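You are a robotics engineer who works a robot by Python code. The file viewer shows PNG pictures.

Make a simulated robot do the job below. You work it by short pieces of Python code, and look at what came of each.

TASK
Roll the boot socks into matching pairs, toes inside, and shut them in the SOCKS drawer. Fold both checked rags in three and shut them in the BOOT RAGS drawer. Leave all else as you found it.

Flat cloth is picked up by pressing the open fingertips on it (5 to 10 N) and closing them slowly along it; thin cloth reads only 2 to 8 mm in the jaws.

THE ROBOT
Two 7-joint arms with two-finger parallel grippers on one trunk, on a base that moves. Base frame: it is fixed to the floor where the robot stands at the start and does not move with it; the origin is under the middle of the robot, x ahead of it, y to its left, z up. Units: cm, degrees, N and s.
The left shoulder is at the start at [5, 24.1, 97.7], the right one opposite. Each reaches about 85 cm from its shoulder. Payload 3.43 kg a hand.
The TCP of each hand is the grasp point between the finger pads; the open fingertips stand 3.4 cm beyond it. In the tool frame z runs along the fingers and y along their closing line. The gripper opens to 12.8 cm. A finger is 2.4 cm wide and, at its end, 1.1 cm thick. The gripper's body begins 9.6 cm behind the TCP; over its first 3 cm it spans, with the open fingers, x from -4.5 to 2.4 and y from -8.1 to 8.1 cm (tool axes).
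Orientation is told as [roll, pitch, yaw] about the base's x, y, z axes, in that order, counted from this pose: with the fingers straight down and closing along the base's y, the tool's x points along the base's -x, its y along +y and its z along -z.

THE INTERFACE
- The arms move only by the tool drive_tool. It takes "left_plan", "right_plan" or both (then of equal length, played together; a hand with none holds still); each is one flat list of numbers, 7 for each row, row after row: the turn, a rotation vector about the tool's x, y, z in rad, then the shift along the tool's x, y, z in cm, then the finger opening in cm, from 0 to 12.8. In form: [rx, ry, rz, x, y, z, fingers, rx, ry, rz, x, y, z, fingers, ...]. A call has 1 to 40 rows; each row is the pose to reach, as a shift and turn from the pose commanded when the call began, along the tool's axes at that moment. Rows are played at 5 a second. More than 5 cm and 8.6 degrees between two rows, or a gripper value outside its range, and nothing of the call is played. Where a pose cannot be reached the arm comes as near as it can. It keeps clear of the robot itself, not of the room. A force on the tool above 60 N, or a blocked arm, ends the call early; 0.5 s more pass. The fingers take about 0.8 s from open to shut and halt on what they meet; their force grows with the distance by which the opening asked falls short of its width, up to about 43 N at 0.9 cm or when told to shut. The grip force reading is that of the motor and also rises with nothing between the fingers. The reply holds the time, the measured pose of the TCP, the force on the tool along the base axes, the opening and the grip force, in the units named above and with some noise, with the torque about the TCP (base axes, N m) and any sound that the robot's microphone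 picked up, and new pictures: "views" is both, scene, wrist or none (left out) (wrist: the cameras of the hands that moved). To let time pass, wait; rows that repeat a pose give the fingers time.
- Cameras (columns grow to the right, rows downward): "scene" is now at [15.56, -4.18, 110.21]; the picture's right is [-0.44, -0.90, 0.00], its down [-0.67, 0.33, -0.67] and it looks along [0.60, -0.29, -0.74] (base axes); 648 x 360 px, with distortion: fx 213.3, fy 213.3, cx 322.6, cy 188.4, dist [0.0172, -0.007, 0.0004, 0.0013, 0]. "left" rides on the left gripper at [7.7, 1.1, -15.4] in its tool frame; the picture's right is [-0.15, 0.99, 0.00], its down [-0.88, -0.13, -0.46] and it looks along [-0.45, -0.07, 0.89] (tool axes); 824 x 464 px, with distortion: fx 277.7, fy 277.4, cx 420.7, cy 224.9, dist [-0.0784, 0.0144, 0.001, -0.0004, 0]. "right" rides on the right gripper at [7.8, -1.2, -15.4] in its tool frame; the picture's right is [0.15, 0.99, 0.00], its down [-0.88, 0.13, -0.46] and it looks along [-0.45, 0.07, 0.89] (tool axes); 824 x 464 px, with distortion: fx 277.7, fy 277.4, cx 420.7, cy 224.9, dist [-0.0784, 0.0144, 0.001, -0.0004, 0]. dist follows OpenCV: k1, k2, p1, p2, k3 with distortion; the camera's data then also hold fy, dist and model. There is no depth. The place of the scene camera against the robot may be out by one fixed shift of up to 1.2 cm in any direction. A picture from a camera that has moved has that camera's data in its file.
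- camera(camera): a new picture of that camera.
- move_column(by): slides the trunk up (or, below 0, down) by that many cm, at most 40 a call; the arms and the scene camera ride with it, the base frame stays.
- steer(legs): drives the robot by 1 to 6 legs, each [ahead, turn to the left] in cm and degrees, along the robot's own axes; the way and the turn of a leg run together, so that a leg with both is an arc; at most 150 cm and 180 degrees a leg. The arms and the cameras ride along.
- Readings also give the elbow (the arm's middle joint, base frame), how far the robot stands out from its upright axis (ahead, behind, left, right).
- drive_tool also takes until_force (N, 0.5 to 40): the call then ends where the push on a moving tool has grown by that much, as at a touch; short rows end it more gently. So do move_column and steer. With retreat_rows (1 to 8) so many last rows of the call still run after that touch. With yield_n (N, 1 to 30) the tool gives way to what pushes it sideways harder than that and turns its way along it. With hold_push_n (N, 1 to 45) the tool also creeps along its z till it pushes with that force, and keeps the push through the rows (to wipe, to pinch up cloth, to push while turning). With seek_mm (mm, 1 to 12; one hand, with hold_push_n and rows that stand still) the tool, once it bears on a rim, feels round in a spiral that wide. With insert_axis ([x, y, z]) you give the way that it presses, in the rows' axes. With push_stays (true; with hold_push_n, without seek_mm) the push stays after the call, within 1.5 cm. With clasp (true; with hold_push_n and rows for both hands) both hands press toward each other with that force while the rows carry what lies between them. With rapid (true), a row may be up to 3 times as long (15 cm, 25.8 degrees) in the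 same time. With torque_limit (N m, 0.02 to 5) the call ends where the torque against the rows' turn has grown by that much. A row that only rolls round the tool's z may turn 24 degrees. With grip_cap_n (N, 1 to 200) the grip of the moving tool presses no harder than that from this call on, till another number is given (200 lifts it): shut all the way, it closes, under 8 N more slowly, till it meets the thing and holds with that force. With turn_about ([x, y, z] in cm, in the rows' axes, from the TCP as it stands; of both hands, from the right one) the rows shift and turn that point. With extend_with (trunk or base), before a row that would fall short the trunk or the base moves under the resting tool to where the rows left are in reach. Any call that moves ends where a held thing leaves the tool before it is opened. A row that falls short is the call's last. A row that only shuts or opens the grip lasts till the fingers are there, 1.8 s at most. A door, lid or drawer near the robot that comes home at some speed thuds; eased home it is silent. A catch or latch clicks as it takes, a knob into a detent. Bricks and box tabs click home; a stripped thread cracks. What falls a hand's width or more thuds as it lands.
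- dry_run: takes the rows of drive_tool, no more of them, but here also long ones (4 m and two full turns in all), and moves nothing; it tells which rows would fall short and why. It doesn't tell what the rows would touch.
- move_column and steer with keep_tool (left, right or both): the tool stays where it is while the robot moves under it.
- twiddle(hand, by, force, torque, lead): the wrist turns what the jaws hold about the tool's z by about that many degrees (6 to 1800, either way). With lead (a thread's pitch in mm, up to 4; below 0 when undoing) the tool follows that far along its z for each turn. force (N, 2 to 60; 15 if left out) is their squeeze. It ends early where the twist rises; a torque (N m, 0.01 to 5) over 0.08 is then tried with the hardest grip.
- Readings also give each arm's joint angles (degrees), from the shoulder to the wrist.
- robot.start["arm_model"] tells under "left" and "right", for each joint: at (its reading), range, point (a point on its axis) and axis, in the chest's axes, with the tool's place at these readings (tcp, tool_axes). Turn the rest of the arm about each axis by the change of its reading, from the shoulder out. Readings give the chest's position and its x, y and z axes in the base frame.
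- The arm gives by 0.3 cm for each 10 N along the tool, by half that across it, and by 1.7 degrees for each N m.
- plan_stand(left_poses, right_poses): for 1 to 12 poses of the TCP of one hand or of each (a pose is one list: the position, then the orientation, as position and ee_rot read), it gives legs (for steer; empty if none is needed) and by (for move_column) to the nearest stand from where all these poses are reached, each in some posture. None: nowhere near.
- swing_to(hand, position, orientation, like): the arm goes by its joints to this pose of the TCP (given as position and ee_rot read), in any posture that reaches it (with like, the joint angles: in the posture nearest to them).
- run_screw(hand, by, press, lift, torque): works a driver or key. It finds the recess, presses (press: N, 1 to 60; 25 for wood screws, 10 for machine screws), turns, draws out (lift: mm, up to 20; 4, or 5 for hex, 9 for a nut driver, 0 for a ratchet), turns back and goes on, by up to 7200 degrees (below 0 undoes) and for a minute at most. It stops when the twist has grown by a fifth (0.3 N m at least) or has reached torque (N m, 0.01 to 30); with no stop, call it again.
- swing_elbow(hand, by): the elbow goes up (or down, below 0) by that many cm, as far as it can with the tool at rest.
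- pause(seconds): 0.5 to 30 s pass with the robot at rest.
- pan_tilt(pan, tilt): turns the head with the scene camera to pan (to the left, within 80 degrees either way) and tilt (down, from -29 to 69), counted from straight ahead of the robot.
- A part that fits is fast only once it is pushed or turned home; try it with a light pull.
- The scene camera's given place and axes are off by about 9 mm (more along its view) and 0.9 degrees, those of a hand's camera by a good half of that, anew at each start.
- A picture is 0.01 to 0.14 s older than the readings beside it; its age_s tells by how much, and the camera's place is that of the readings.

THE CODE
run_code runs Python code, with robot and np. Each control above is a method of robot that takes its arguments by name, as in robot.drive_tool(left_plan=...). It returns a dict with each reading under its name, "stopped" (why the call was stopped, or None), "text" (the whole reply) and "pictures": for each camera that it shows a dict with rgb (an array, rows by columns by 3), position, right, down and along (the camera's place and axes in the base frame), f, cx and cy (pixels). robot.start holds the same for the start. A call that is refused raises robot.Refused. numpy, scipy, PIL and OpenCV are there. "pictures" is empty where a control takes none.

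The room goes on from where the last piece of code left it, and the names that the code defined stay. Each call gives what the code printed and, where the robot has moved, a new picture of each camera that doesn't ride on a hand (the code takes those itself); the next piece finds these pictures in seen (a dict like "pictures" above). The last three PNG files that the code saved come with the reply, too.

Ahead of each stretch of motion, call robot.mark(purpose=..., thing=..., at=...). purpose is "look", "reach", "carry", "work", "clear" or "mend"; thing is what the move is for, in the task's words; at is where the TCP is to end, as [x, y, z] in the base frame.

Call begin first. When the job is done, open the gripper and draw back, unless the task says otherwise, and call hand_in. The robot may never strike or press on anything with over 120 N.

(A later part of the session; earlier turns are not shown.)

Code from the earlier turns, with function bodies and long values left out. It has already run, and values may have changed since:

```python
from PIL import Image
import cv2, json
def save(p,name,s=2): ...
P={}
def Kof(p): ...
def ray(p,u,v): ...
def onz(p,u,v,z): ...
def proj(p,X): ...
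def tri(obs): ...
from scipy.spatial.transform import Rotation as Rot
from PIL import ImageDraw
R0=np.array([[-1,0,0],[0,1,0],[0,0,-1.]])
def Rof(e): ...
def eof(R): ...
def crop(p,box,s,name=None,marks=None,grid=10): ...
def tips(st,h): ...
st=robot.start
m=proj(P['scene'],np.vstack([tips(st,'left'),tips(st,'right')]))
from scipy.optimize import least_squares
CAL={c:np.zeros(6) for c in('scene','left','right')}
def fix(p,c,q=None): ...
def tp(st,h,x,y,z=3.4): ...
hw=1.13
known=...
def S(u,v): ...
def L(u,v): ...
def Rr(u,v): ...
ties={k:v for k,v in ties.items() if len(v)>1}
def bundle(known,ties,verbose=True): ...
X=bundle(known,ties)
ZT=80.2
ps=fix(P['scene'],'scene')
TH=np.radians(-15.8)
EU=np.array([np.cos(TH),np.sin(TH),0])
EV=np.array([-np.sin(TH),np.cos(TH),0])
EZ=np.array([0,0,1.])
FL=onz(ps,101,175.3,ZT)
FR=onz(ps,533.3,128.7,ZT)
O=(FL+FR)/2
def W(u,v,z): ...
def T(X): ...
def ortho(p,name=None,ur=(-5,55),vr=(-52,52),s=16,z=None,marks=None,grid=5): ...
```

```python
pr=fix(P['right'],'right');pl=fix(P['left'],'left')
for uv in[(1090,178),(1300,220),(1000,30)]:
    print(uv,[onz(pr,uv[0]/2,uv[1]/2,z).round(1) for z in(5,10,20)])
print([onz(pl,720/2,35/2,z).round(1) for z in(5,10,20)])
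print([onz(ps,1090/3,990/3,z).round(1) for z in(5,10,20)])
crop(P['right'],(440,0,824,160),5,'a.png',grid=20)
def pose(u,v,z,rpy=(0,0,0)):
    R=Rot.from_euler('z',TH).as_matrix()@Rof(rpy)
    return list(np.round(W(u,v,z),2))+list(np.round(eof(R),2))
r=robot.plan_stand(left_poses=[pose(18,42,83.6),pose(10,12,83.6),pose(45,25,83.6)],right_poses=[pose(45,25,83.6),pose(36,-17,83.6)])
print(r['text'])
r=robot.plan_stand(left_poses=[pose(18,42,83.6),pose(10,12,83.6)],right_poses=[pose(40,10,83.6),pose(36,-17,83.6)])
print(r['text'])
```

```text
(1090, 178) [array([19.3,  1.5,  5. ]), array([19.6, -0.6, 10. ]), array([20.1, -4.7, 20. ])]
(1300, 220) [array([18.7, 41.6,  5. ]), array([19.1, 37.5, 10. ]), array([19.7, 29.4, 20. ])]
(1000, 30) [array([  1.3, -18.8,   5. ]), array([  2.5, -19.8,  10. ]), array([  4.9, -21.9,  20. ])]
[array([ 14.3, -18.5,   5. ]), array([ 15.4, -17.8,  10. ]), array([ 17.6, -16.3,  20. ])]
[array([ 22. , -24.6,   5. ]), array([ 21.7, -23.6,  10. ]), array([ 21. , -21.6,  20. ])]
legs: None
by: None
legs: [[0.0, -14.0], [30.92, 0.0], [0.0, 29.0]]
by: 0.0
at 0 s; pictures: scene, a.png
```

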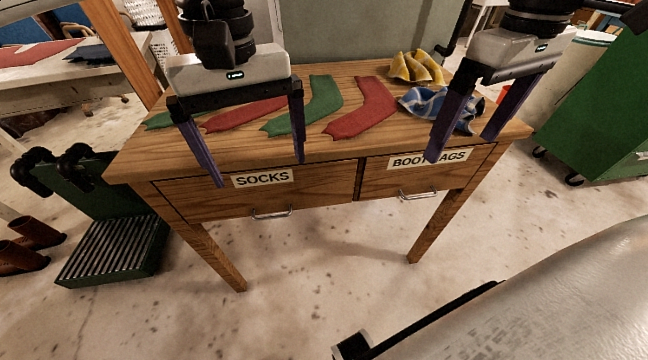

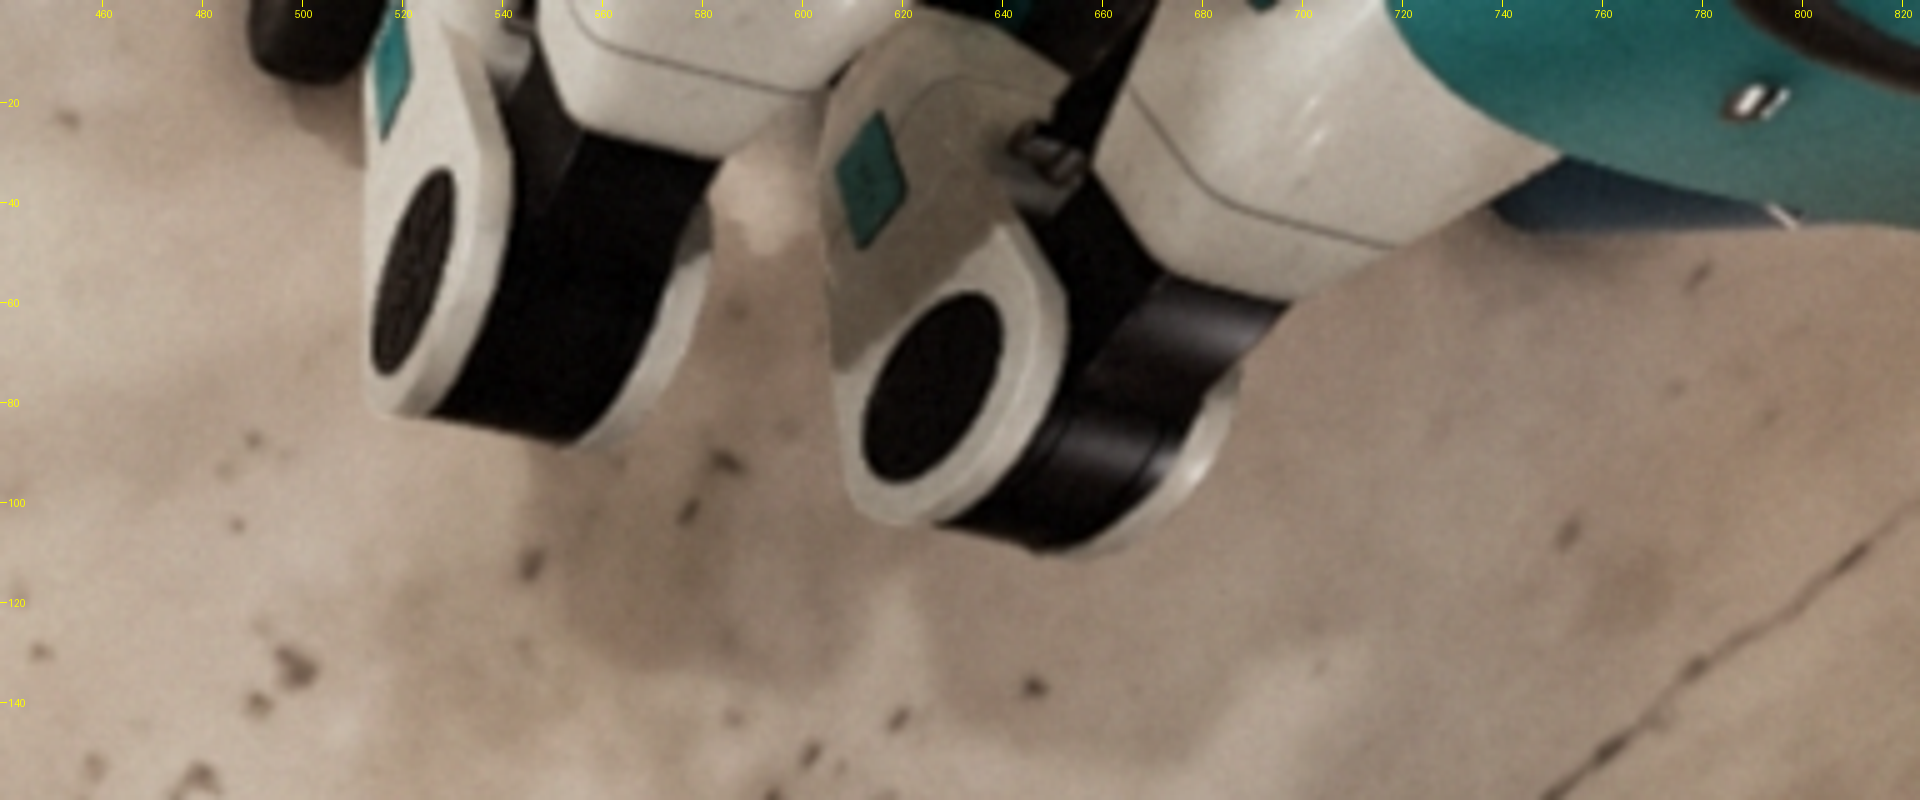

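```python
import time
def ony(p,u,v,y):
    o,d=ray(p,u,v); return o+d*(y-o[1])/d[1]
for uv in[(650,108),(697,60),(750,31),(790,42),(823,45)]:
    print(uv,[ony(pr,*uv,y).round(1) for y in(0,7,14)])
AM=robot.start['arm_model']
def fk(h,q,full=False):
    m=AM[h];R=np.eye(3);t=np.zeros(3);pts=[]
    for i in range(7):
        a=np.array(m['axis'][i]);a=a/np.linalg.norm(a);p=np.array(m['point'][i])
        pts.append(R@p+t)
        Ri=Rot.from_rotvec(a*np.radians(q[i]-m['at'][i])).as_matrix()
        t=t+R@(p-Ri@p);R=R@Ri
    Rt=np.array(m['tool_axes']).T;u,s,vt=np.linalg.svd(Rt);Rt=u@vt
    if full: return R@np.array(m['tcp'])+t,R@Rt,np.array(pts)
    return R@np.array(m['tcp'])+t,R@Rt
for h in('left','right'):
    for q in([0,0,0,0,0,0,0],[0,0,0,90,0,0,0]):
        p,R,pts=fk(h,q,True);print(h,q,p.round(1),R.round(2).tolist(),pts[[1,3,5]].round(1).tolist())
```

```text
(650, 108) [array([21.7,  0. , 56. ]), array([21.1,  7. , 47.4]), array([20.5, 14. , 38.7])]
(697, 60) [array([14.4,  0. , 61.1]), array([12.5,  7. , 53.3]), array([10.6, 14. , 45.5])]
(750, 31) [array([11.6,  0. , 66.7]), array([ 9.2,  7. , 59.9]), array([ 6.8, 14. , 53.1])]
(790, 42) [array([13.5,  0. , 71.7]), array([11.5,  7. , 65.8]), array([ 9.5, 14. , 59.9])]
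(823, 45) [array([14.3,  0. , 74.6]), array([12.4,  7. , 69.2]), array([10.5, 14. , 63.8])]
left [0, 0, 0, 0, 0, 0, 0] [  5.   24.1 -84.6] [[-1.0, -0.0, -0.0], [-0.0, 1.0, 0.0], [0.0, 0.0, -1.0]] [[5.0, 24.1, 0.0], [7.0, 24.1, -31.0], [5.0, 24.1, -61.0]]
left [0, 0, 0, 90, 0, 0, 0] [ 60.6  24.1 -33. ] [[-0.0, -0.0, 1.0], [-0.0, 1.0, 0.0], [-1.0, -0.0, -0.0]] [[5.0, 24.1, 0.0], [7.0, 24.1, -31.0], [37.0, 24.1, -33.0]]
right [0, 0, 0, 0, 0, 0, 0] [  5.  -24.1 -84.6] [[-1.0, -0.0, -0.0], [-0.0, 1.0, 0.0], [0.0, 0.0, -1.0]] [[5.0, -24.1, 0.0], [7.0, -24.1, -31.0], [5.0, -24.1, -61.0]]
right [0, 0, 0, 90, 0, 0, 0] [ 60.6 -24.1 -33. ] [[-0.0, -0.0, 1.0], [0.0, 1.0, 0.0], [-1.0, 0.0, -0.0]] [[5.0, -24.1, 0.0], [7.0, -24.1, -31.0], [37.0, -24.1, -33.0]]
at 0 s; pictures: none, as the robot has not moved
```

```python
ST=dict(robot.start)
def upd(r):
    for k,v in r.items():
        if k not in('pictures',): ST[k]=v
    return r
robot.mark(purpose='reach',thing='boot socks',at=[74.5,-5,106])
r=upd(robot.move_column(by=18));print(r['stopped'])
r=upd(robot.steer(legs=[[30.5,0]]));print(r['stopped'])
r=upd(robot.pan_tilt(pan=-16,tilt=58));print(r['text'])
ps=fix(r['pictures']['scene'],'scene');ortho(ps,'o.png');save(ps,'s.png',3)
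```

```text
None
None
clock: 6.1
left_position: [73.88, -5.57, 105.95]
left_ee_rot: [0.1, 0.0, -0.5]
left_contact_force: [1.3, -0.8, -0.3]
left_wrist_torque: [0.1, 0.07, 0.16]
left_grip_width: 12.8
left_grasp_force: 0.0
left_joint angles: [107.8, 2.1, -87.5, 76.4, 106.7, -97.1, 75.7]
left_elbow: [65.0, 22.8, 125.3]
right_position: [62.7, -39.17, 107.03]
right_ee_rot: [0.0, 0.1, -0.5]
right_contact_force: [0.0, -0.3, 1.4]
right_wrist_torque: [0.24, 0.11, -0.07]
right_grip_width: 12.8
right_grasp_force: 0.1
right_joint angles: [2.9, 112.4, 13.5, 118.0, 117.5, -93.2, 30.9]
right_elbow: [36.0, -52.8, 128.1]
trunk travel left (down, up): [-32.9, 7.2]
robot x, y, heading: [30.39, -0.14, -0.4]
stands out: [48.0, 28.0, 30.0, 60.0]
chest position: [30.21, -0.11, 115.73]
chest axes: [[1.0, -0.0096, 0.0], [0.0096, 1.0, 0.0], [0.0, 0.0, 1.0]]
head pan, tilt: [-16.1, 57.9]
at 6 s; pictures: scene, o.png, s.png
```

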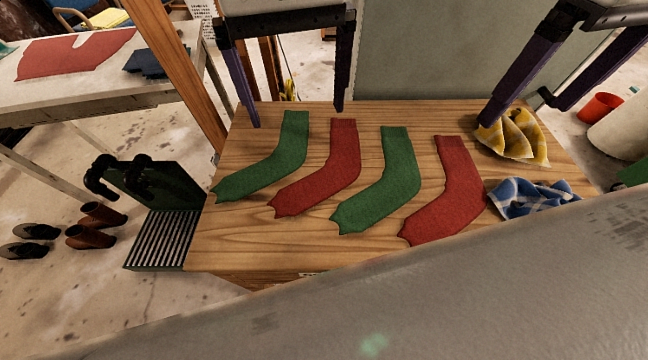

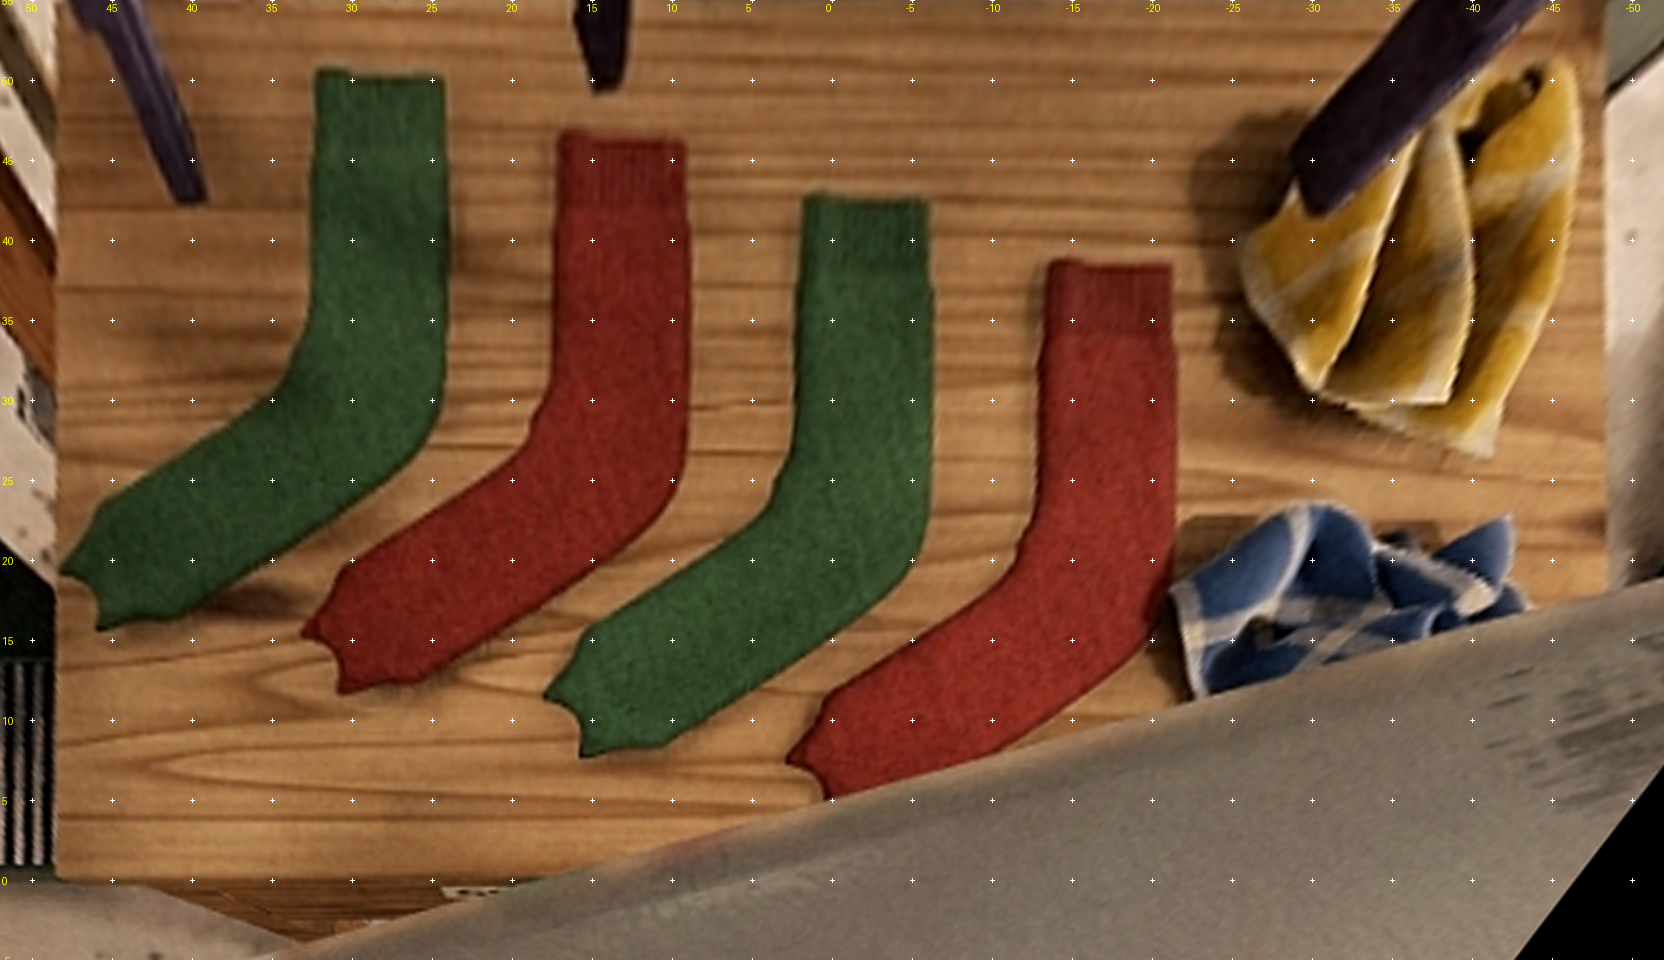

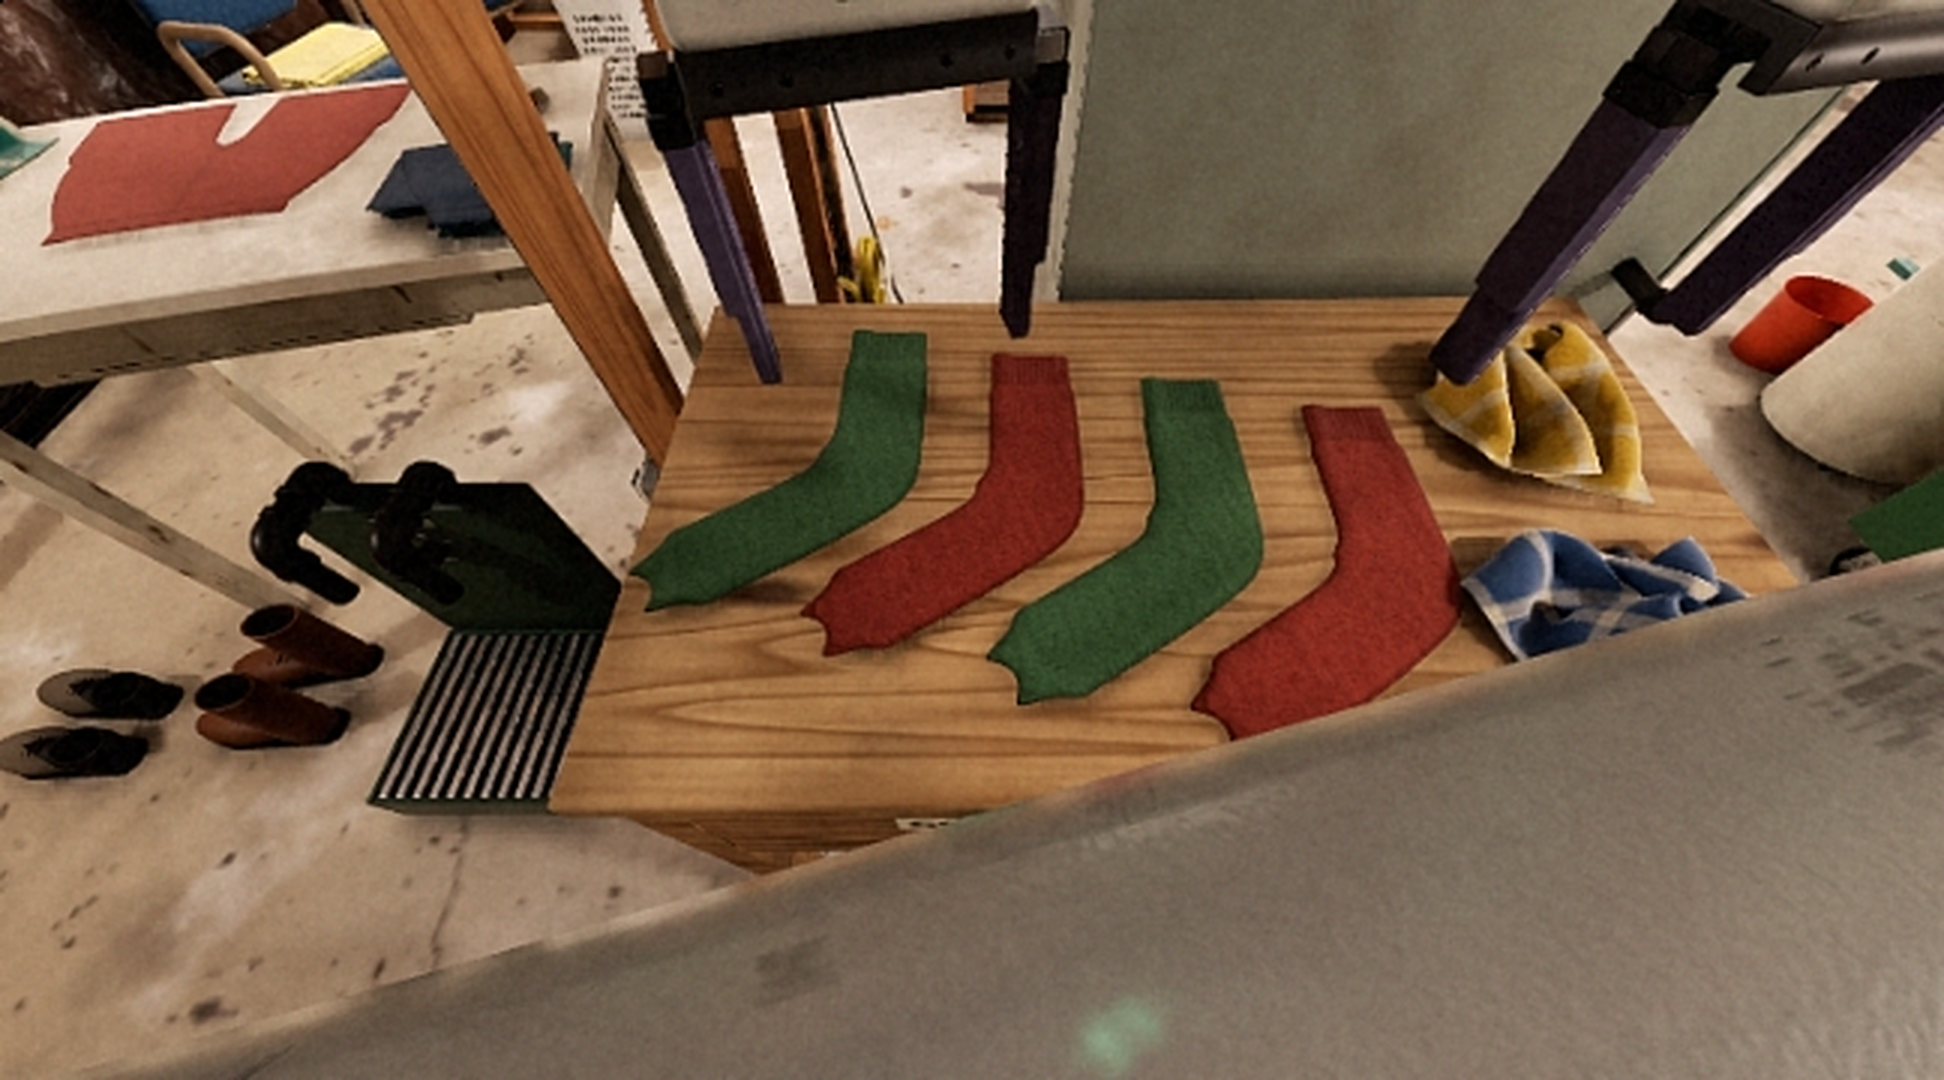

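```python
from scipy.interpolate import PchipInterpolator
from scipy.spatial.transform import Slerp
RT=Rot.from_euler('z',TH).as_matrix()
def ori(yaw=0,pitch=0,roll=0):
    # table-frame yaw; pitch>0: fingers lean along the yawed forward axis; roll>0: fingers lean to its left
    return RT@Rot.from_euler('z',yaw,degrees=True).as_matrix()@Rot.from_euler('x',roll,degrees=True).as_matrix()@Rot.from_euler('y',-pitch,degrees=True).as_matrix()@R0
def wp(u,v,z,R,g):
    # fingertip centre at table (u,v,z)
    return (W(u,v,z)-R[:,2]*3.4,R,g)
CMD={}
def sync(h,g=None):
    CMD[h]=(np.array(ST[h+'_position'],float),Rof(ST[h+'_ee_rot']),(CMD[h][2] if h in CMD else ST[h+'_grip_width']) if g is None else g)
for h in('left','right'): sync(h)
def ang(A,B): return np.degrees(np.linalg.norm(Rot.from_matrix(A.T@B).as_rotvec()))
def paths(wps,step=4.,astep=7.,ease=True,gstep=3.5):
    # wps: {hand:[waypoints]} equal counts; returns {hand:[poses]}
    hs=list(wps);full={h:[CMD[h]]+list(wps[h]) for h in hs};n=len(full[hs[0]])
    seg=[max(max(np.linalg.norm(full[h][i+1][0]-full[h][i][0])/step,ang(full[h][i][1],full[h][i+1][1])/astep,abs(full[h][i+1][2]-full[h][i][2])/gstep,.3) for h in hs) for i in range(n-1)]
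    t=np.r_[0,np.cumsum(seg)]
    for k in np.arange(1,3,.06):
        N=int(np.ceil(t[-1]*k+(1.5 if ease else 0)))
        v=np.ones(N)
        if ease and N>=4: v[0]=.45;v[-1]=.35;v[1]=.85;v[-2]=.75
        s=np.clip(np.cumsum(v)/v.sum()*t[-1],0,t[-1]);out={};ok=True
        for h in hs:
            pp=PchipInterpolator(t,np.array([w[0] for w in full[h]]))(s) if n>2 else np.array([full[h][0][0]+(full[h][1][0]-full[h][0][0])*x/t[-1] for x in s])
            RR=Slerp(t,Rot.from_matrix([w[1] for w in full[h]]))(s).as_matrix()
            gg=np.interp(s,t,[w[2] for w in full[h]])
            out[h]=list(zip(pp,RR,gg));pv=full[h][0]
            for q in out[h]:
                if np.linalg.norm(q[0]-pv[0])>4.85 or ang(q[1],pv[1])>8.3: ok=False
                pv=q
        if ok: return out
    raise Exception('no path')
def rows(h,poses):
    p0,Rs,_=CMD[h];o=[]
    for p,R,g in poses: o+=list(Rot.from_matrix(Rs.T@R).as_rotvec())+list(Rs.T@(p-p0))+[float(np.clip(g,0,12.8))]
    return [float(x) for x in o]
def tipT(h):
    return T(np.array(ST[h+'_position'])+Rof(ST[h+'_ee_rot'])[:,2]*3.4)
def show(hs=('left','right')):
    for h in hs: print(h,'tip',tipT(h).round(2),'err',round(float(np.linalg.norm(CMD[h][0]-ST[h+'_position'])),2),round(ang(CMD[h][1],Rof(ST[h+'_ee_rot'])),1),'F',ST[h+'_contact_force'],'g',ST[h+'_grip_width'],ST[h+'_grasp_force'],'q',ST[h+'_joint angles'],'elb',T(ST[h+'_elbow']).round(0))
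def play(ps,quiet=False,**kw):
    n=len(next(iter(ps.values())))
    for i in range(0,n,40):
        part={h:ps[h][i:i+40] for h in ps}
        r=upd(robot.drive_tool(**{h+'_plan':rows(h,part[h]) for h in part},**kw))
        for h in part: CMD[h]=part[h][-1]
        extra=[l for l in r['text'].split('\n') if not l.startswith(('left_','right_','clock','trunk travel','robot x','stands out','chest ','head pan'))]
        if not quiet: print('rows',len(part[h]),'stopped',r['stopped'],extra);show(list(ps))
        if r['stopped'] or 'hold_push_n' in kw or 'yield_n' in kw:
            for h in part: sync(h)
            if r['stopped']: break
    return r
def go(left=None,right=None,step=4.,astep=7.,ease=True,gstep=3.5,hold=0,**kw):
    w={h:x for h,x in(('left',left),('right',right)) if x is not None}
    ps=paths(w,step,astep,ease,gstep)
    for h in ps: ps[h]+= [ps[h][-1]]*hold
    return play(ps,**kw)
def dry(left=None,right=None):
    r=robot.dry_run(**{h+'_plan':rows(h,x) for h,x in(('left',left),('right',right)) if x is not None});print(r['text'])
def cam(c): return fix(robot.camera(camera=c)['pictures'][c],c)
print(tipT('left'),tipT('right'),T(ST['chest position']))
# post and panel
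def xy(p,u,v):
    o,d=ray(p,u,v);return T(o)[:2],(T(o+d)-T(o))[:2]
p0=fix(P['scene'],'scene')
for a,b in(((300,0),(470,0)),((240,0),(370,0)),((850,100),(1075,150))):
    o1,d1=xy(p0,a[0]/3,a[1]/3);o2,d2=xy(ps,b[0]/3,b[1]/3);s=np.linalg.solve(np.c_[d1,-d2],o2-o1);print(a,o1+s[0]*d1)
RL=ori(-57);RR=ori(0,15)
dry(left=[wp(17.6,25.5,84,RL,5.5),wp(17.6,25.5,80.5,RL,5.5),wp(17.6,25.5,95,RL,5.5),wp(9.7,-4.9,95,RL,5.5),wp(9.7,-4.9,81,RL,5.5),wp(21.6,40.7,90,RL,5.5),wp(21.6,40.7,80.5,RL,5.5)],
    right=[wp(40.5,13.1,84,RR,5.5),wp(40.5,13.1,80.5,RR,5.5),wp(40.5,13.1,95,RR,5.5),wp(32.6,-17.3,95,RR,5.5),wp(32.6,-17.3,81,RR,5.5),wp(44.5,28.3,90,ori(0,25),5.5),wp(44.5,28.3,80.5,ori(0,25),5.5)])
```

```text
[ 20.58244127  23.47415839 102.55000518] [ 18.96930246 -11.907749   103.63000518] [-22.9227028   16.83166645 115.73      ]
(300, 0) [94.00727484 82.25778227]
(240, 0) [52.32961218 64.20625996]
(850, 100) [60.34611858  8.77924424]
left hand would fall short: row 4, 5, 6 (row 4: the arm would meet the robot's body; short by 14.3 cm and 0.0 degrees; another posture of the arm reaches the last pose; with extend_with the robot looks for a place from which the rows are in reach)
right hand would fall short: row 1, 2, 3, 6, 7 (row 1: joint 1, 2 at its end (1 is at the shoulder); short by 5.4 cm and 3.0 degrees; the last pose is in reach with the trunk moved by 5.0 cm; with extend_with the robot looks for a place from which the rows are in reach)
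at 6 s; pictures: scene
```

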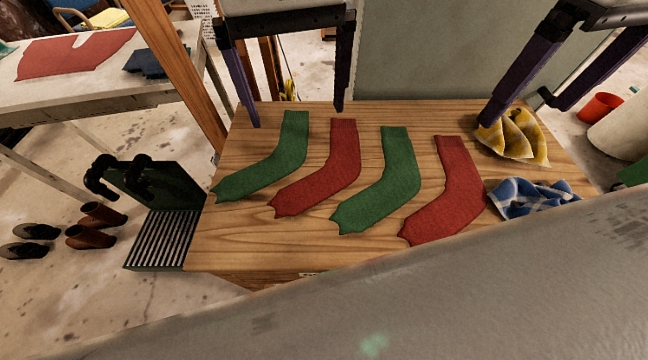

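```python
def fkJ(h,q):
    m=AM[h];R=np.eye(3);t=np.zeros(3);pts=[];ax=[]
    for i in range(7):
        a=AX[h][i];p=PT[h][i]
        pts.append(R@p+t);ax.append(R@a)
        Ri=cv2.Rodrigues(a*np.radians(q[i]-m['at'][i]))[0]
        t=t+R@(p-Ri@p);R=R@Ri
    P_=R@np.array(m['tcp'])+t;pts=np.array(pts);ax=np.array(ax)
    J=np.vstack([np.cross(ax,P_-pts).T,ax.T])
    return P_,R@RT0[h],pts,J
AX={h:[np.array(a)/np.linalg.norm(a) for a in AM[h]['axis']] for h in AM};PT={h:np.array(AM[h]['point']) for h in AM}
RT0={}
for h in AM:
    u,s,vt=np.linalg.svd(np.array(AM[h]['tool_axes']).T);RT0[h]=u@vt
LIM=np.array(AM['left']['range'])
def chest(st=None):
    if st is None: return np.array(ST['chest position']),np.array(ST['chest axes']).T
    u,v,hd,z=st;return W(u,v,z),RT@Rot.from_euler('z',hd,degrees=True).as_matrix()
def bodyclear(pts,p,R):
    segs=[(pts[3],pts[5]),(pts[5],p-R[:,2]*9),((pts[1]+pts[3])/2,pts[3])]
    Q=np.vstack([np.linspace(a,b,7) for a,b in segs]+[p+R@np.array([9,0,-17.])])
    d=np.maximum(np.maximum(np.array([-12,-14,-45])-Q,Q-np.array([16,14,25])),0)
    return np.linalg.norm(d,axis=1).min()
def ik(h,pose,q0,st=None,it=120,wc=1.):
    c,C=chest(st);pt=C.T@(pose[0]-c);Rt=C.T@pose[1];q=np.array(q0,float);mid=LIM.mean(1);half=(LIM[:,1]-LIM[:,0])/2
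    for k in range(it):
        p,R,pts,J=fkJ(h,q);e=np.r_[(pt-p)/25,cv2.Rodrigues(Rt@R.T)[0].ravel()];J[:3]/=25
        x=(q-mid)/half;w=1/(1+8*x**8);Jw=J*w
        Jp=(Jw.T@np.linalg.inv(Jw@J.T+1e-3*np.eye(6)))
        g=-wc*0.12*x**5*(k<it-15)
        dq=Jp@e+(np.eye(7)-Jp@J)@g;m=np.abs(dq).max()
        if m>.3:dq*=.3/m
        q=np.clip(q+np.degrees(dq),LIM[:,0]+1,LIM[:,1]-1)
    p,R,pts,J=fkJ(h,q)
    return q,np.linalg.norm(p-pt),ang(R,Rt),bodyclear(pts,p,R),T(c+C@pts[3])
def iks(h,poses,q0,st=None):
    out=[]
    for P_ in poses:
        q0,e,a,bc,el=ik(h,P_,q0,st);out.append(q0);print(h,q0.round(0),'err %.1f %.1f body %.1f'%(e,a,bc),'elb',el.round(0))
    return out
qL=ST['left_joint angles'];qR=[60,40,60,70,80,-70,0]
for st in (None,(-22.9,16.8,0,115.7)):
    print(st)
    iks('left',[wp(21.6,40.7,80.5,RL,5.5),wp(21.6,40.7,95,RL,5.5),wp(13.8,10.3,95,RL,5.5),wp(13.8,10.3,81,RL,5.5),wp(17.6,25.5,80.5,RL,5.5),wp(9.7,-4.9,95,RL,5.5),wp(9.7,-4.9,81,RL,5.5)],qL,st)
    R2=ori(0,25)
    iks('right',[wp(44.5,28.3,80.5,R2,5.5),wp(44.5,28.3,95,R2,5.5),wp(36.7,-2.1,95,R2,5.5),wp(36.7,-2.1,81,R2,5.5),wp(40.5,13.1,80.5,R2,5.5),wp(32.6,-17.3,81,R2,5.5)],qR,st)
```

```text
None
left [ 83.  27. -96.  88.  84. -81. -11.] err 0.0 0.0 body 16.6 elb [ -0.  61. 112.]
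left [ 105.   27. -100.   89.  104.  -87.  -12.] err 0.0 0.0 body 16.5 elb [ -1.  60. 123.]
left [105. -15. -93.  79. 106. -87.  21.] err 0.0 0.0 body 6.0 elb [  6.  39. 123.]
left [ 80. -15. -95.  78.  81. -86.  22.] err 0.0 0.0 body 6.1 elb [  6.  39. 110.]
left [ 84.   9. -98.  91.  84. -81.  11.] err 0.0 0.0 body 12.3 elb [  5.  52. 112.]
left [107. -22. -90.  58. 107. -88.  25.] err 16.4 17.7 body 4.1 elb [  5.  35. 124.]
left [ 70. -22. -90.  58.  70. -93.  25.] err 18.4 17.8 body 4.0 elb [  4.  35. 106.]
right [ 70.   2. -72.  50.  42. -78.  62.] err 0.0 0.0 body 10.5 elb [ 17.   3. 106.]
right [ 94.   5. -91.  55.  71. -82.  66.] err 0.0 0.0 body 11.5 elb [ 18.   2. 118.]
right [ 95.  65. -89. 112.  72. -83.  63.] err 0.0 0.0 body 23.8 elb [ 10. -28. 117.]
right [ 65.  63. -79. 109.  53. -72.  66.] err 0.0 0.0 body 23.5 elb [  9. -27. 110.]
right [ 73.  35. -85.  90.  52. -77.  74.] err 0.0 0.0 body 18.4 elb [ 17. -14. 108.]
right [ 51.  90. -71. 114.  62. -55.  50.] err 0.0 0.0 body 25.6 elb [ -2. -34. 115.]
(-22.9, 16.8, 0, 115.7)
left [ 81.  51. -93. 105.  82. -82.  -2.] err 0.0 0.0 body 21.5 elb [  3.  64. 112.]
left [ 109.   51. -102.  106.  102.  -89.   -3.] err 0.0 0.0 body 21.5 elb [  2.  64. 122.]
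left [107.   2. -96.  94. 107. -84.  33.] err 0.0 0.0 body 10.5 elb [ 12.  40. 125.]
left [ 85.   2. -99.  93.  85. -81.  35.] err 0.0 0.0 body 10.6 elb [ 13.  40. 113.]
left [ 84.  29. -98. 107.  82. -81.  22.] err 0.0 0.0 body 17.0 elb [ 10.  54. 113.]
left [103. -22. -90.  65. 103. -90.  34.] err 4.0 4.5 body 4.3 elb [  9.  27. 122.]
left [ 75. -22. -90.  64.  75. -90.  34.] err 4.5 4.5 body 4.2 elb [  9.  27. 108.]
right [ 78. -22. -88.   5.  63. -60.  44.] err 12.9 9.5 body 4.3 elb [  9.   6. 110.]
right [ 94. -22. -89.  13.  74. -74.  43.] err 8.1 6.6 body 4.5 elb [ 10.   6. 118.]
right [ 95.  40. -90.  96.  73. -79.  58.] err 0.0 0.0 body 19.4 elb [  7. -26. 118.]
right [ 72.  39. -83.  94.  54. -72.  58.] err 0.0 0.0 body 19.1 elb [  6. -25. 108.]
right [ 74.  11. -84.  70.  52. -74.  62.] err 0.0 0.0 body 12.7 elb [ 12. -11. 107.]
right [ 62.  63. -73. 102.  60. -65.  42.] err 0.0 0.0 body 23.5 elb [ -4. -34. 109.]
at 6 s; pictures: none, as the robot has not moved
```

```python
RL=ori(-57);R2=ori(0,20)
pre=wp(44.5,28.3,88,R2,5.5)
q1=iks('right',[pre,wp(44.5,28.3,80.5,R2,5.5)],[70,2,-72,50,42,-78,62])[0]
q0=np.array(ST['right_joint angles']);c,C=chest()
for s in np.linspace(0,1,7):
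    p,R,pts,_=fkJ('right',q0+(q1-q0)*s);print(T(c+C@(p+R[:,2]*3.4)).round(0),T(c+C@pts[5]).round(0),T(c+C@pts[3]).round(0))
robot.mark(purpose='reach',thing='left green sock, foot',at=list(wp(21.6,40.7,80.6,RL,5.5)[0]))
go(left=[wp(21.6,40.7,86,RL,5.5)])
pl=cam('left');save(pl,'l.png',2)
ortho(pl,'o.png',ur=(5,35),vr=(22,55),s=30,z=80.6,marks=[(21.6,40.7)])
```

```text
right [ 86.   2. -86.  46.  67. -80.  60.] err 0.0 0.0 body 10.7 elb [ 18.   4. 114.]
right [ 77.   0. -82.  41.  58. -74.  59.] err 0.0 0.0 body 10.1 elb [ 17.   5. 109.]
[ 19. -12. 104.] [ 19. -12. 131.] [ -3. -32. 128.]
[ 25. -14.  99.] [ 24. -21. 125.] [ -2. -35. 118.]
[ 31. -10.  91.] [ 29. -22. 116.] [  2. -32. 110.]
[35. -1. 84.] [ 35. -14. 108.] [  8. -26. 104.]
[37. 11. 81.] [ 39.  -1. 105.] [ 14. -17. 104.]
[40. 21. 82.] [ 39.  15. 108.] [ 18.  -7. 107.]
[45. 28. 88.] [ 35.  28. 113.] [ 18.   4. 114.]
rows 12 stopped None ["left joints allow a turn about the tool's z of: [160.0, -180.0]"]
left tip [21.54 40.68 85.9 ] err 0.11 0.2 F [-0.5, -1.3, 0.8] g 5.48 0.1 q [89.8, 27.7, -94.6, 89.5, 90.0, -85.4, -10.5] elb [ -0.  61. 115.]
at 9 s; pictures: scene, l.png, o.png
```

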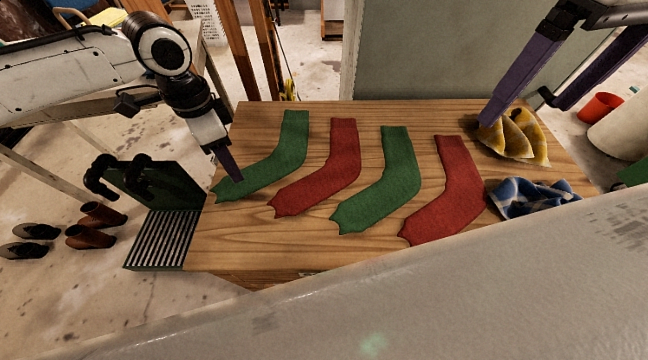

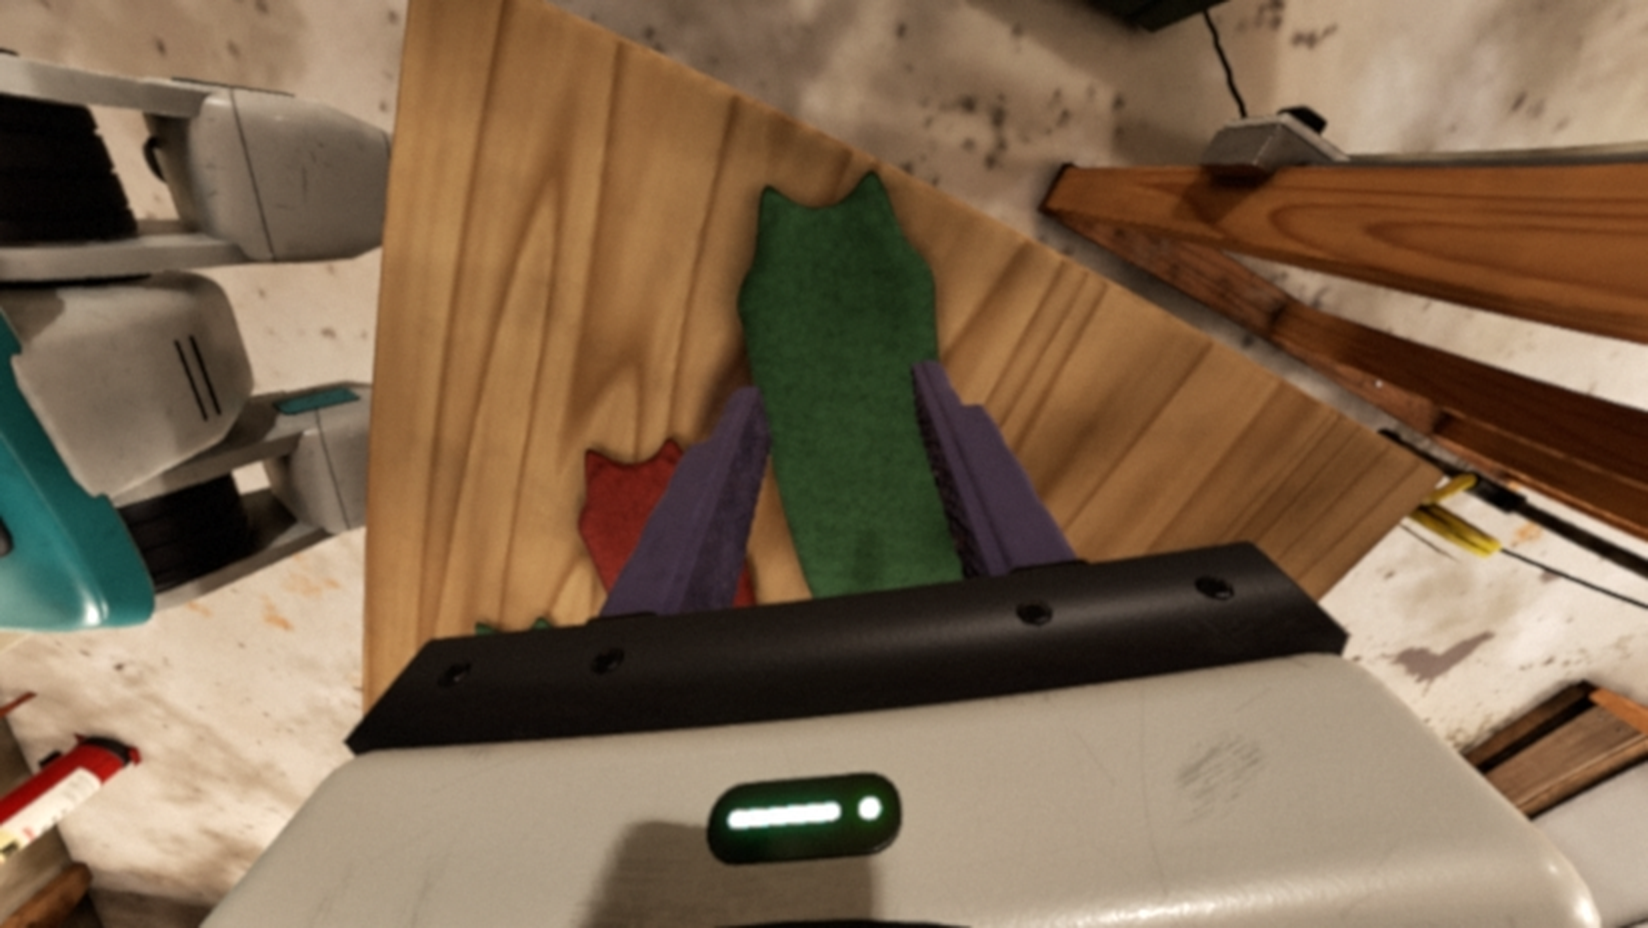

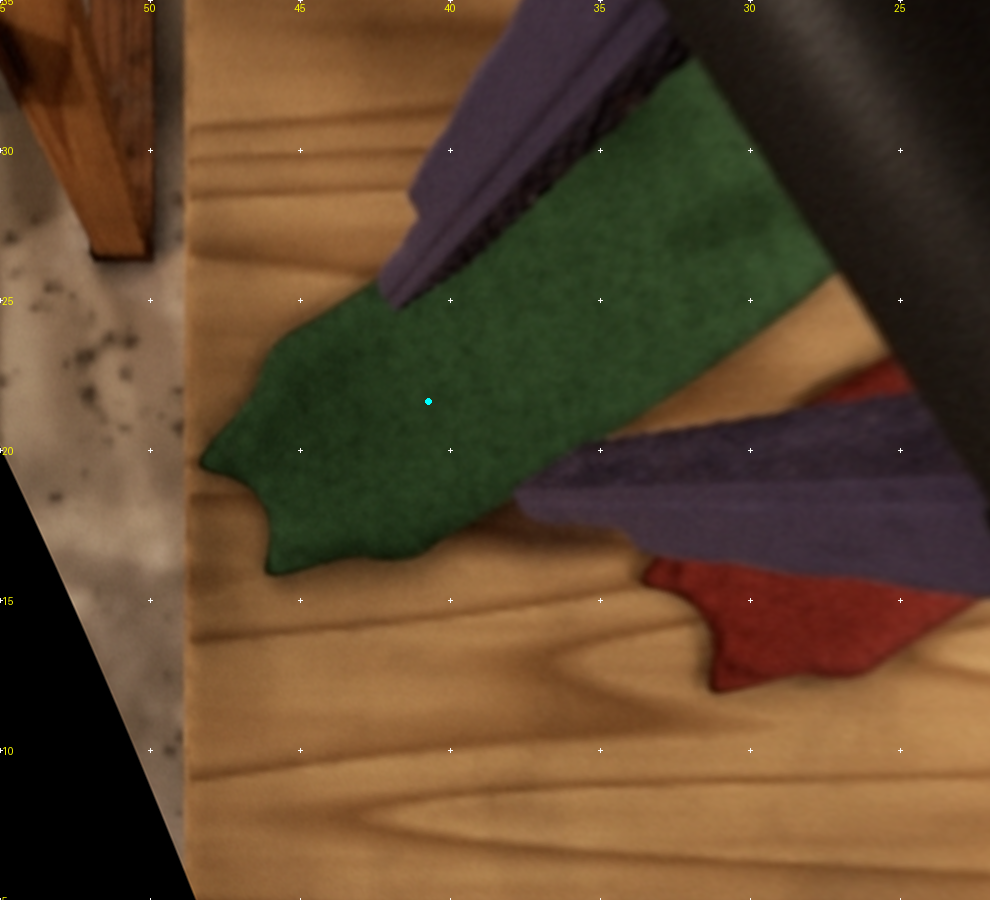

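```python
def swing(h,pose,like=None):
    r=upd(robot.swing_to(hand=h,position=[float(x) for x in pose[0]],orientation=[float(x) for x in eof(pose[1])],**({} if like is None else {'like':[float(x) for x in like]})))
    CMD[h]=(pose[0],pose[1],CMD[h][2]);print('swing',r['stopped']);show([h]);return r
def swingcheck(h,q1,n=7):
    q0=np.array(ST[h+'_joint angles']);c,C=chest()
    for s in np.linspace(0,1,n):
        p,R,pts,_=fkJ(h,q0+(np.array(q1)-q0)*s);print(T(c+C@(p+R[:,2]*3.4)).round(0),T(c+C@pts[5]).round(0),T(c+C@pts[3]).round(0),round(bodyclear(pts,p,R)))
mid=wp(35,0,103,ori(5,15),12.8)
q1=iks('right',[mid],[90,60,-70,100,80,-80,62])[0]
swingcheck('right',q1)
```

```text
right [ 117.   57. -101.  100.   94.  -90.   52.] err 0.0 0.0 body 22.6 elb [ 11. -25. 124.]
[ 19. -12. 104.] [ 19. -12. 131.] [ -3. -32. 128.] 24
[ 21. -14. 102.] [ 20. -18. 129.] [ -5. -34. 123.] 25
[ 23. -12.  99.] [ 21. -19. 125.] [ -3. -35. 118.] 26
[26. -8. 98.] [ 24. -17. 123.] [  1. -34. 115.] 25
[28. -4. 98.] [ 27. -12. 123.] [  5. -31. 115.] 25
[31. -0. 99.] [ 28.  -6. 126.] [  9. -28. 118.] 24
[ 35.  -0. 103.] [ 28.  -1. 129.] [ 11. -25. 124.] 23
at 9 s; pictures: none, as the robot has not moved
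```

```python
robot.mark(purpose='reach',thing='left green sock, leg',at=list(wp(44.5,28.3,80.6,R2,5.5)[0]))
swing('right',mid,q1)
go(right=[wp(41,17,96,R2,7),wp(44.5,28.3,84,R2,5.5)])
pr=cam('right');save(pr,'r.png',2)
ortho(pr,'o.png',ur=(25,57),vr=(12,45),s=30,z=80.6,marks=[(44.5,28.3)])
```

```text
swing None
right tip [3.5050e+01 5.0000e-02 1.0297e+02] err 0.09 0.1 F [0.8, -0.8, 0.5] g 12.8 0.0 q [114.0, 56.9, -97.0, 99.9, 93.1, -91.8, 52.6] elb [ 11. -25. 123.]
rows 11 stopped None ["right joints allow a turn about the tool's z of: [110.0, -230.0]"]
right tip [44.52 28.31 83.98] err 0.04 0.3 F [0.9, -0.3, -1.1] g 5.48 0.0 q [87.8, 0.8, -101.8, 43.2, 79.6, -70.3, 61.9] elb [ 18.   5. 114.]
at 16 s; pictures: scene, r.png, o.png
```

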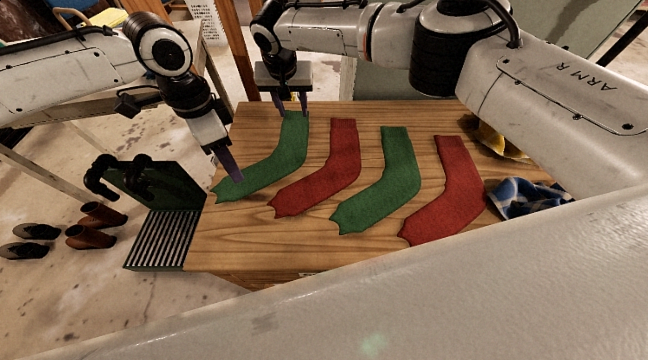

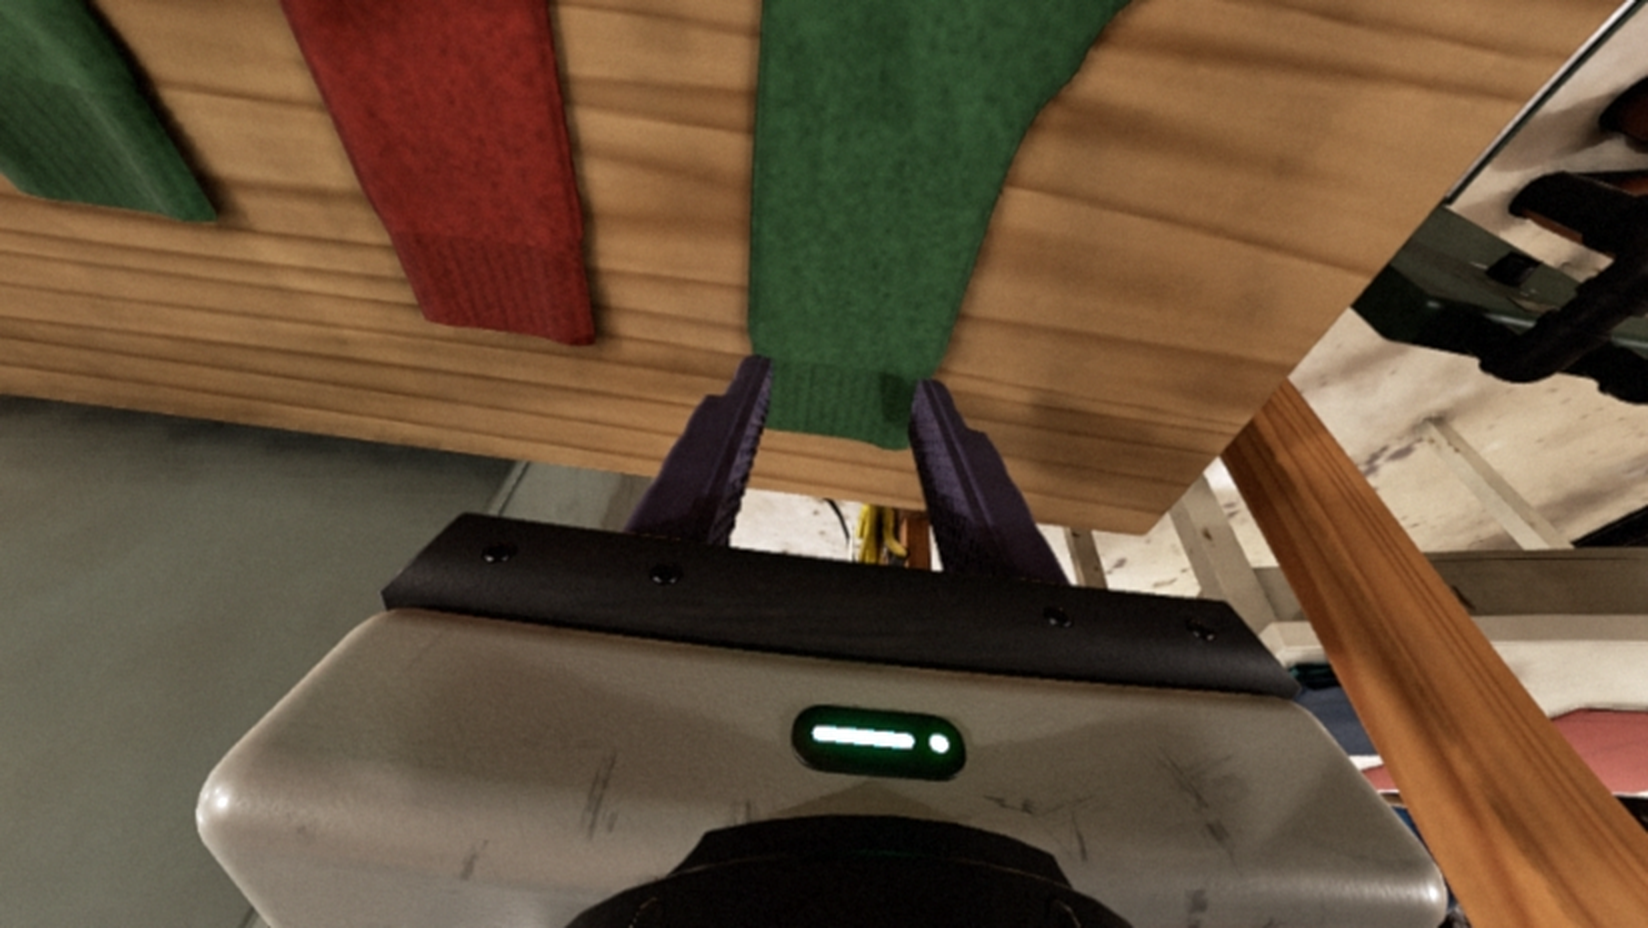

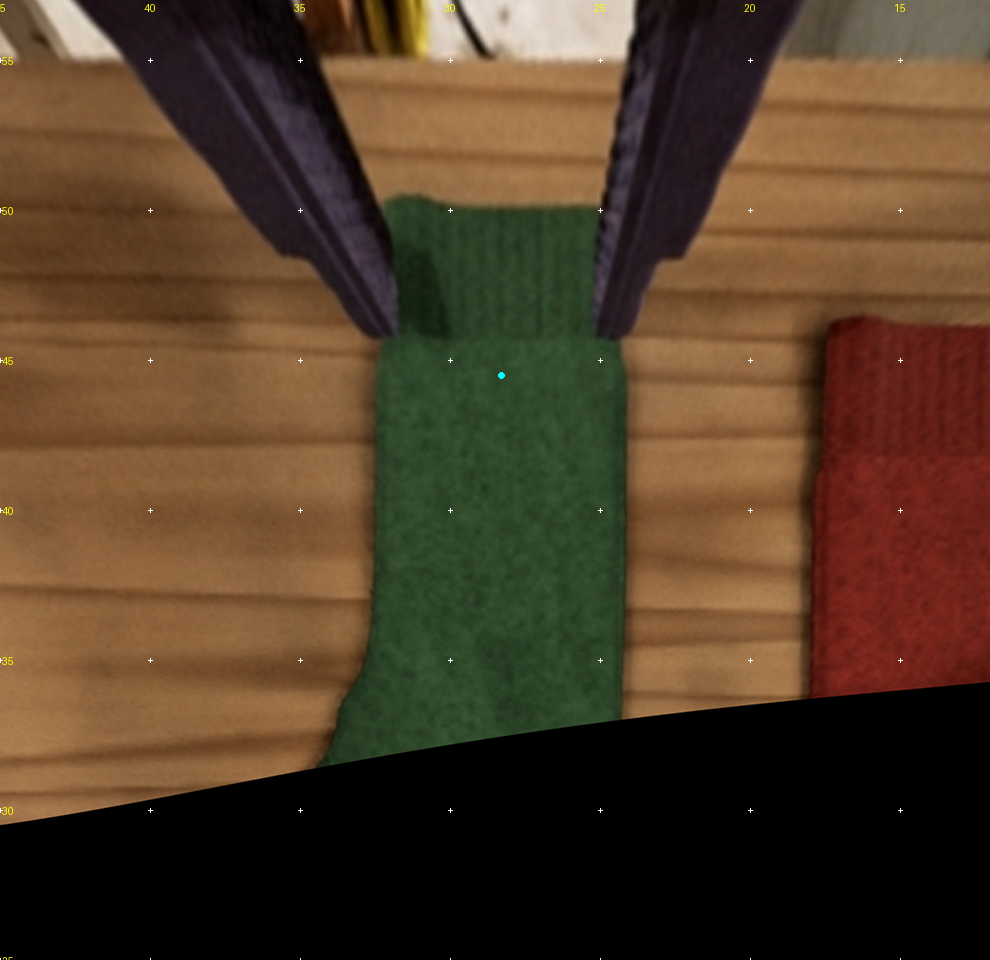

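```python
np.set_printoptions(suppress=True,precision=2)
robot.mark(purpose='reach',thing='left green sock',at=list(wp(21.6,40.7,80.4,RL,5.5)[0]))
go(left=[wp(21.6,40.7,82.2,RL,5.5)],right=[wp(44.5,28.3,82.5,R2,5.5)],quiet=True)
go(left=[wp(21.6,40.7,79.2,RL,5.5)],step=.35,ease=False,until_force=5)
def close(hs,g0,g1=0,n=8,push=7,hold=2,**kw):
    ps={h:[(CMD[h][0],CMD[h][1],g) for g in list(np.linspace(g0,g1,n+1))+[g1]*hold] for h in hs}
    return play(ps,**({'hold_push_n':push} if push else {}),**kw)
close(['left'],5.5)
pl=cam('left');crop(pl,(260,60,580,320),5,'l.png',grid=0)
pr=cam('right');save(pr,'r.png',2)
```

```text
rows 9 stopped stopped in row 8 (left hand): the force on the tool changed by as much as was asked; the commanded pose now lies on the row's line, as far along as the tool got ["left joints allow a turn about the tool's z of: [160.0, -180.0]", "stopped in row 8 (left hand): the force on the tool changed by as much as was asked; the commanded pose now lies on the row's line, as far along as the tool got"]
left tip [21.59 40.6  80.25] err 1.05 0.1 F [-1.0, -3.2, 2.6] g 5.48 0.1 q [84.5, 26.6, -97.6, 87.4, 85.6, -79.8, -10.6] elb [ -0.  61. 113.]
rows 11 stopped None ["left joints allow a turn about the tool's z of: [160.0, -180.0]"]
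left tip [21.57 40.59 80.23] err 0.04 0.2 F [-0.5, -3.2, 6.5] g 0.38 37.4 q [84.3, 26.7, -97.5, 87.6, 85.3, -79.7, -10.5] elb [ -0.  61. 113.]
at 22 s; pictures: scene, l.png, r.png
```

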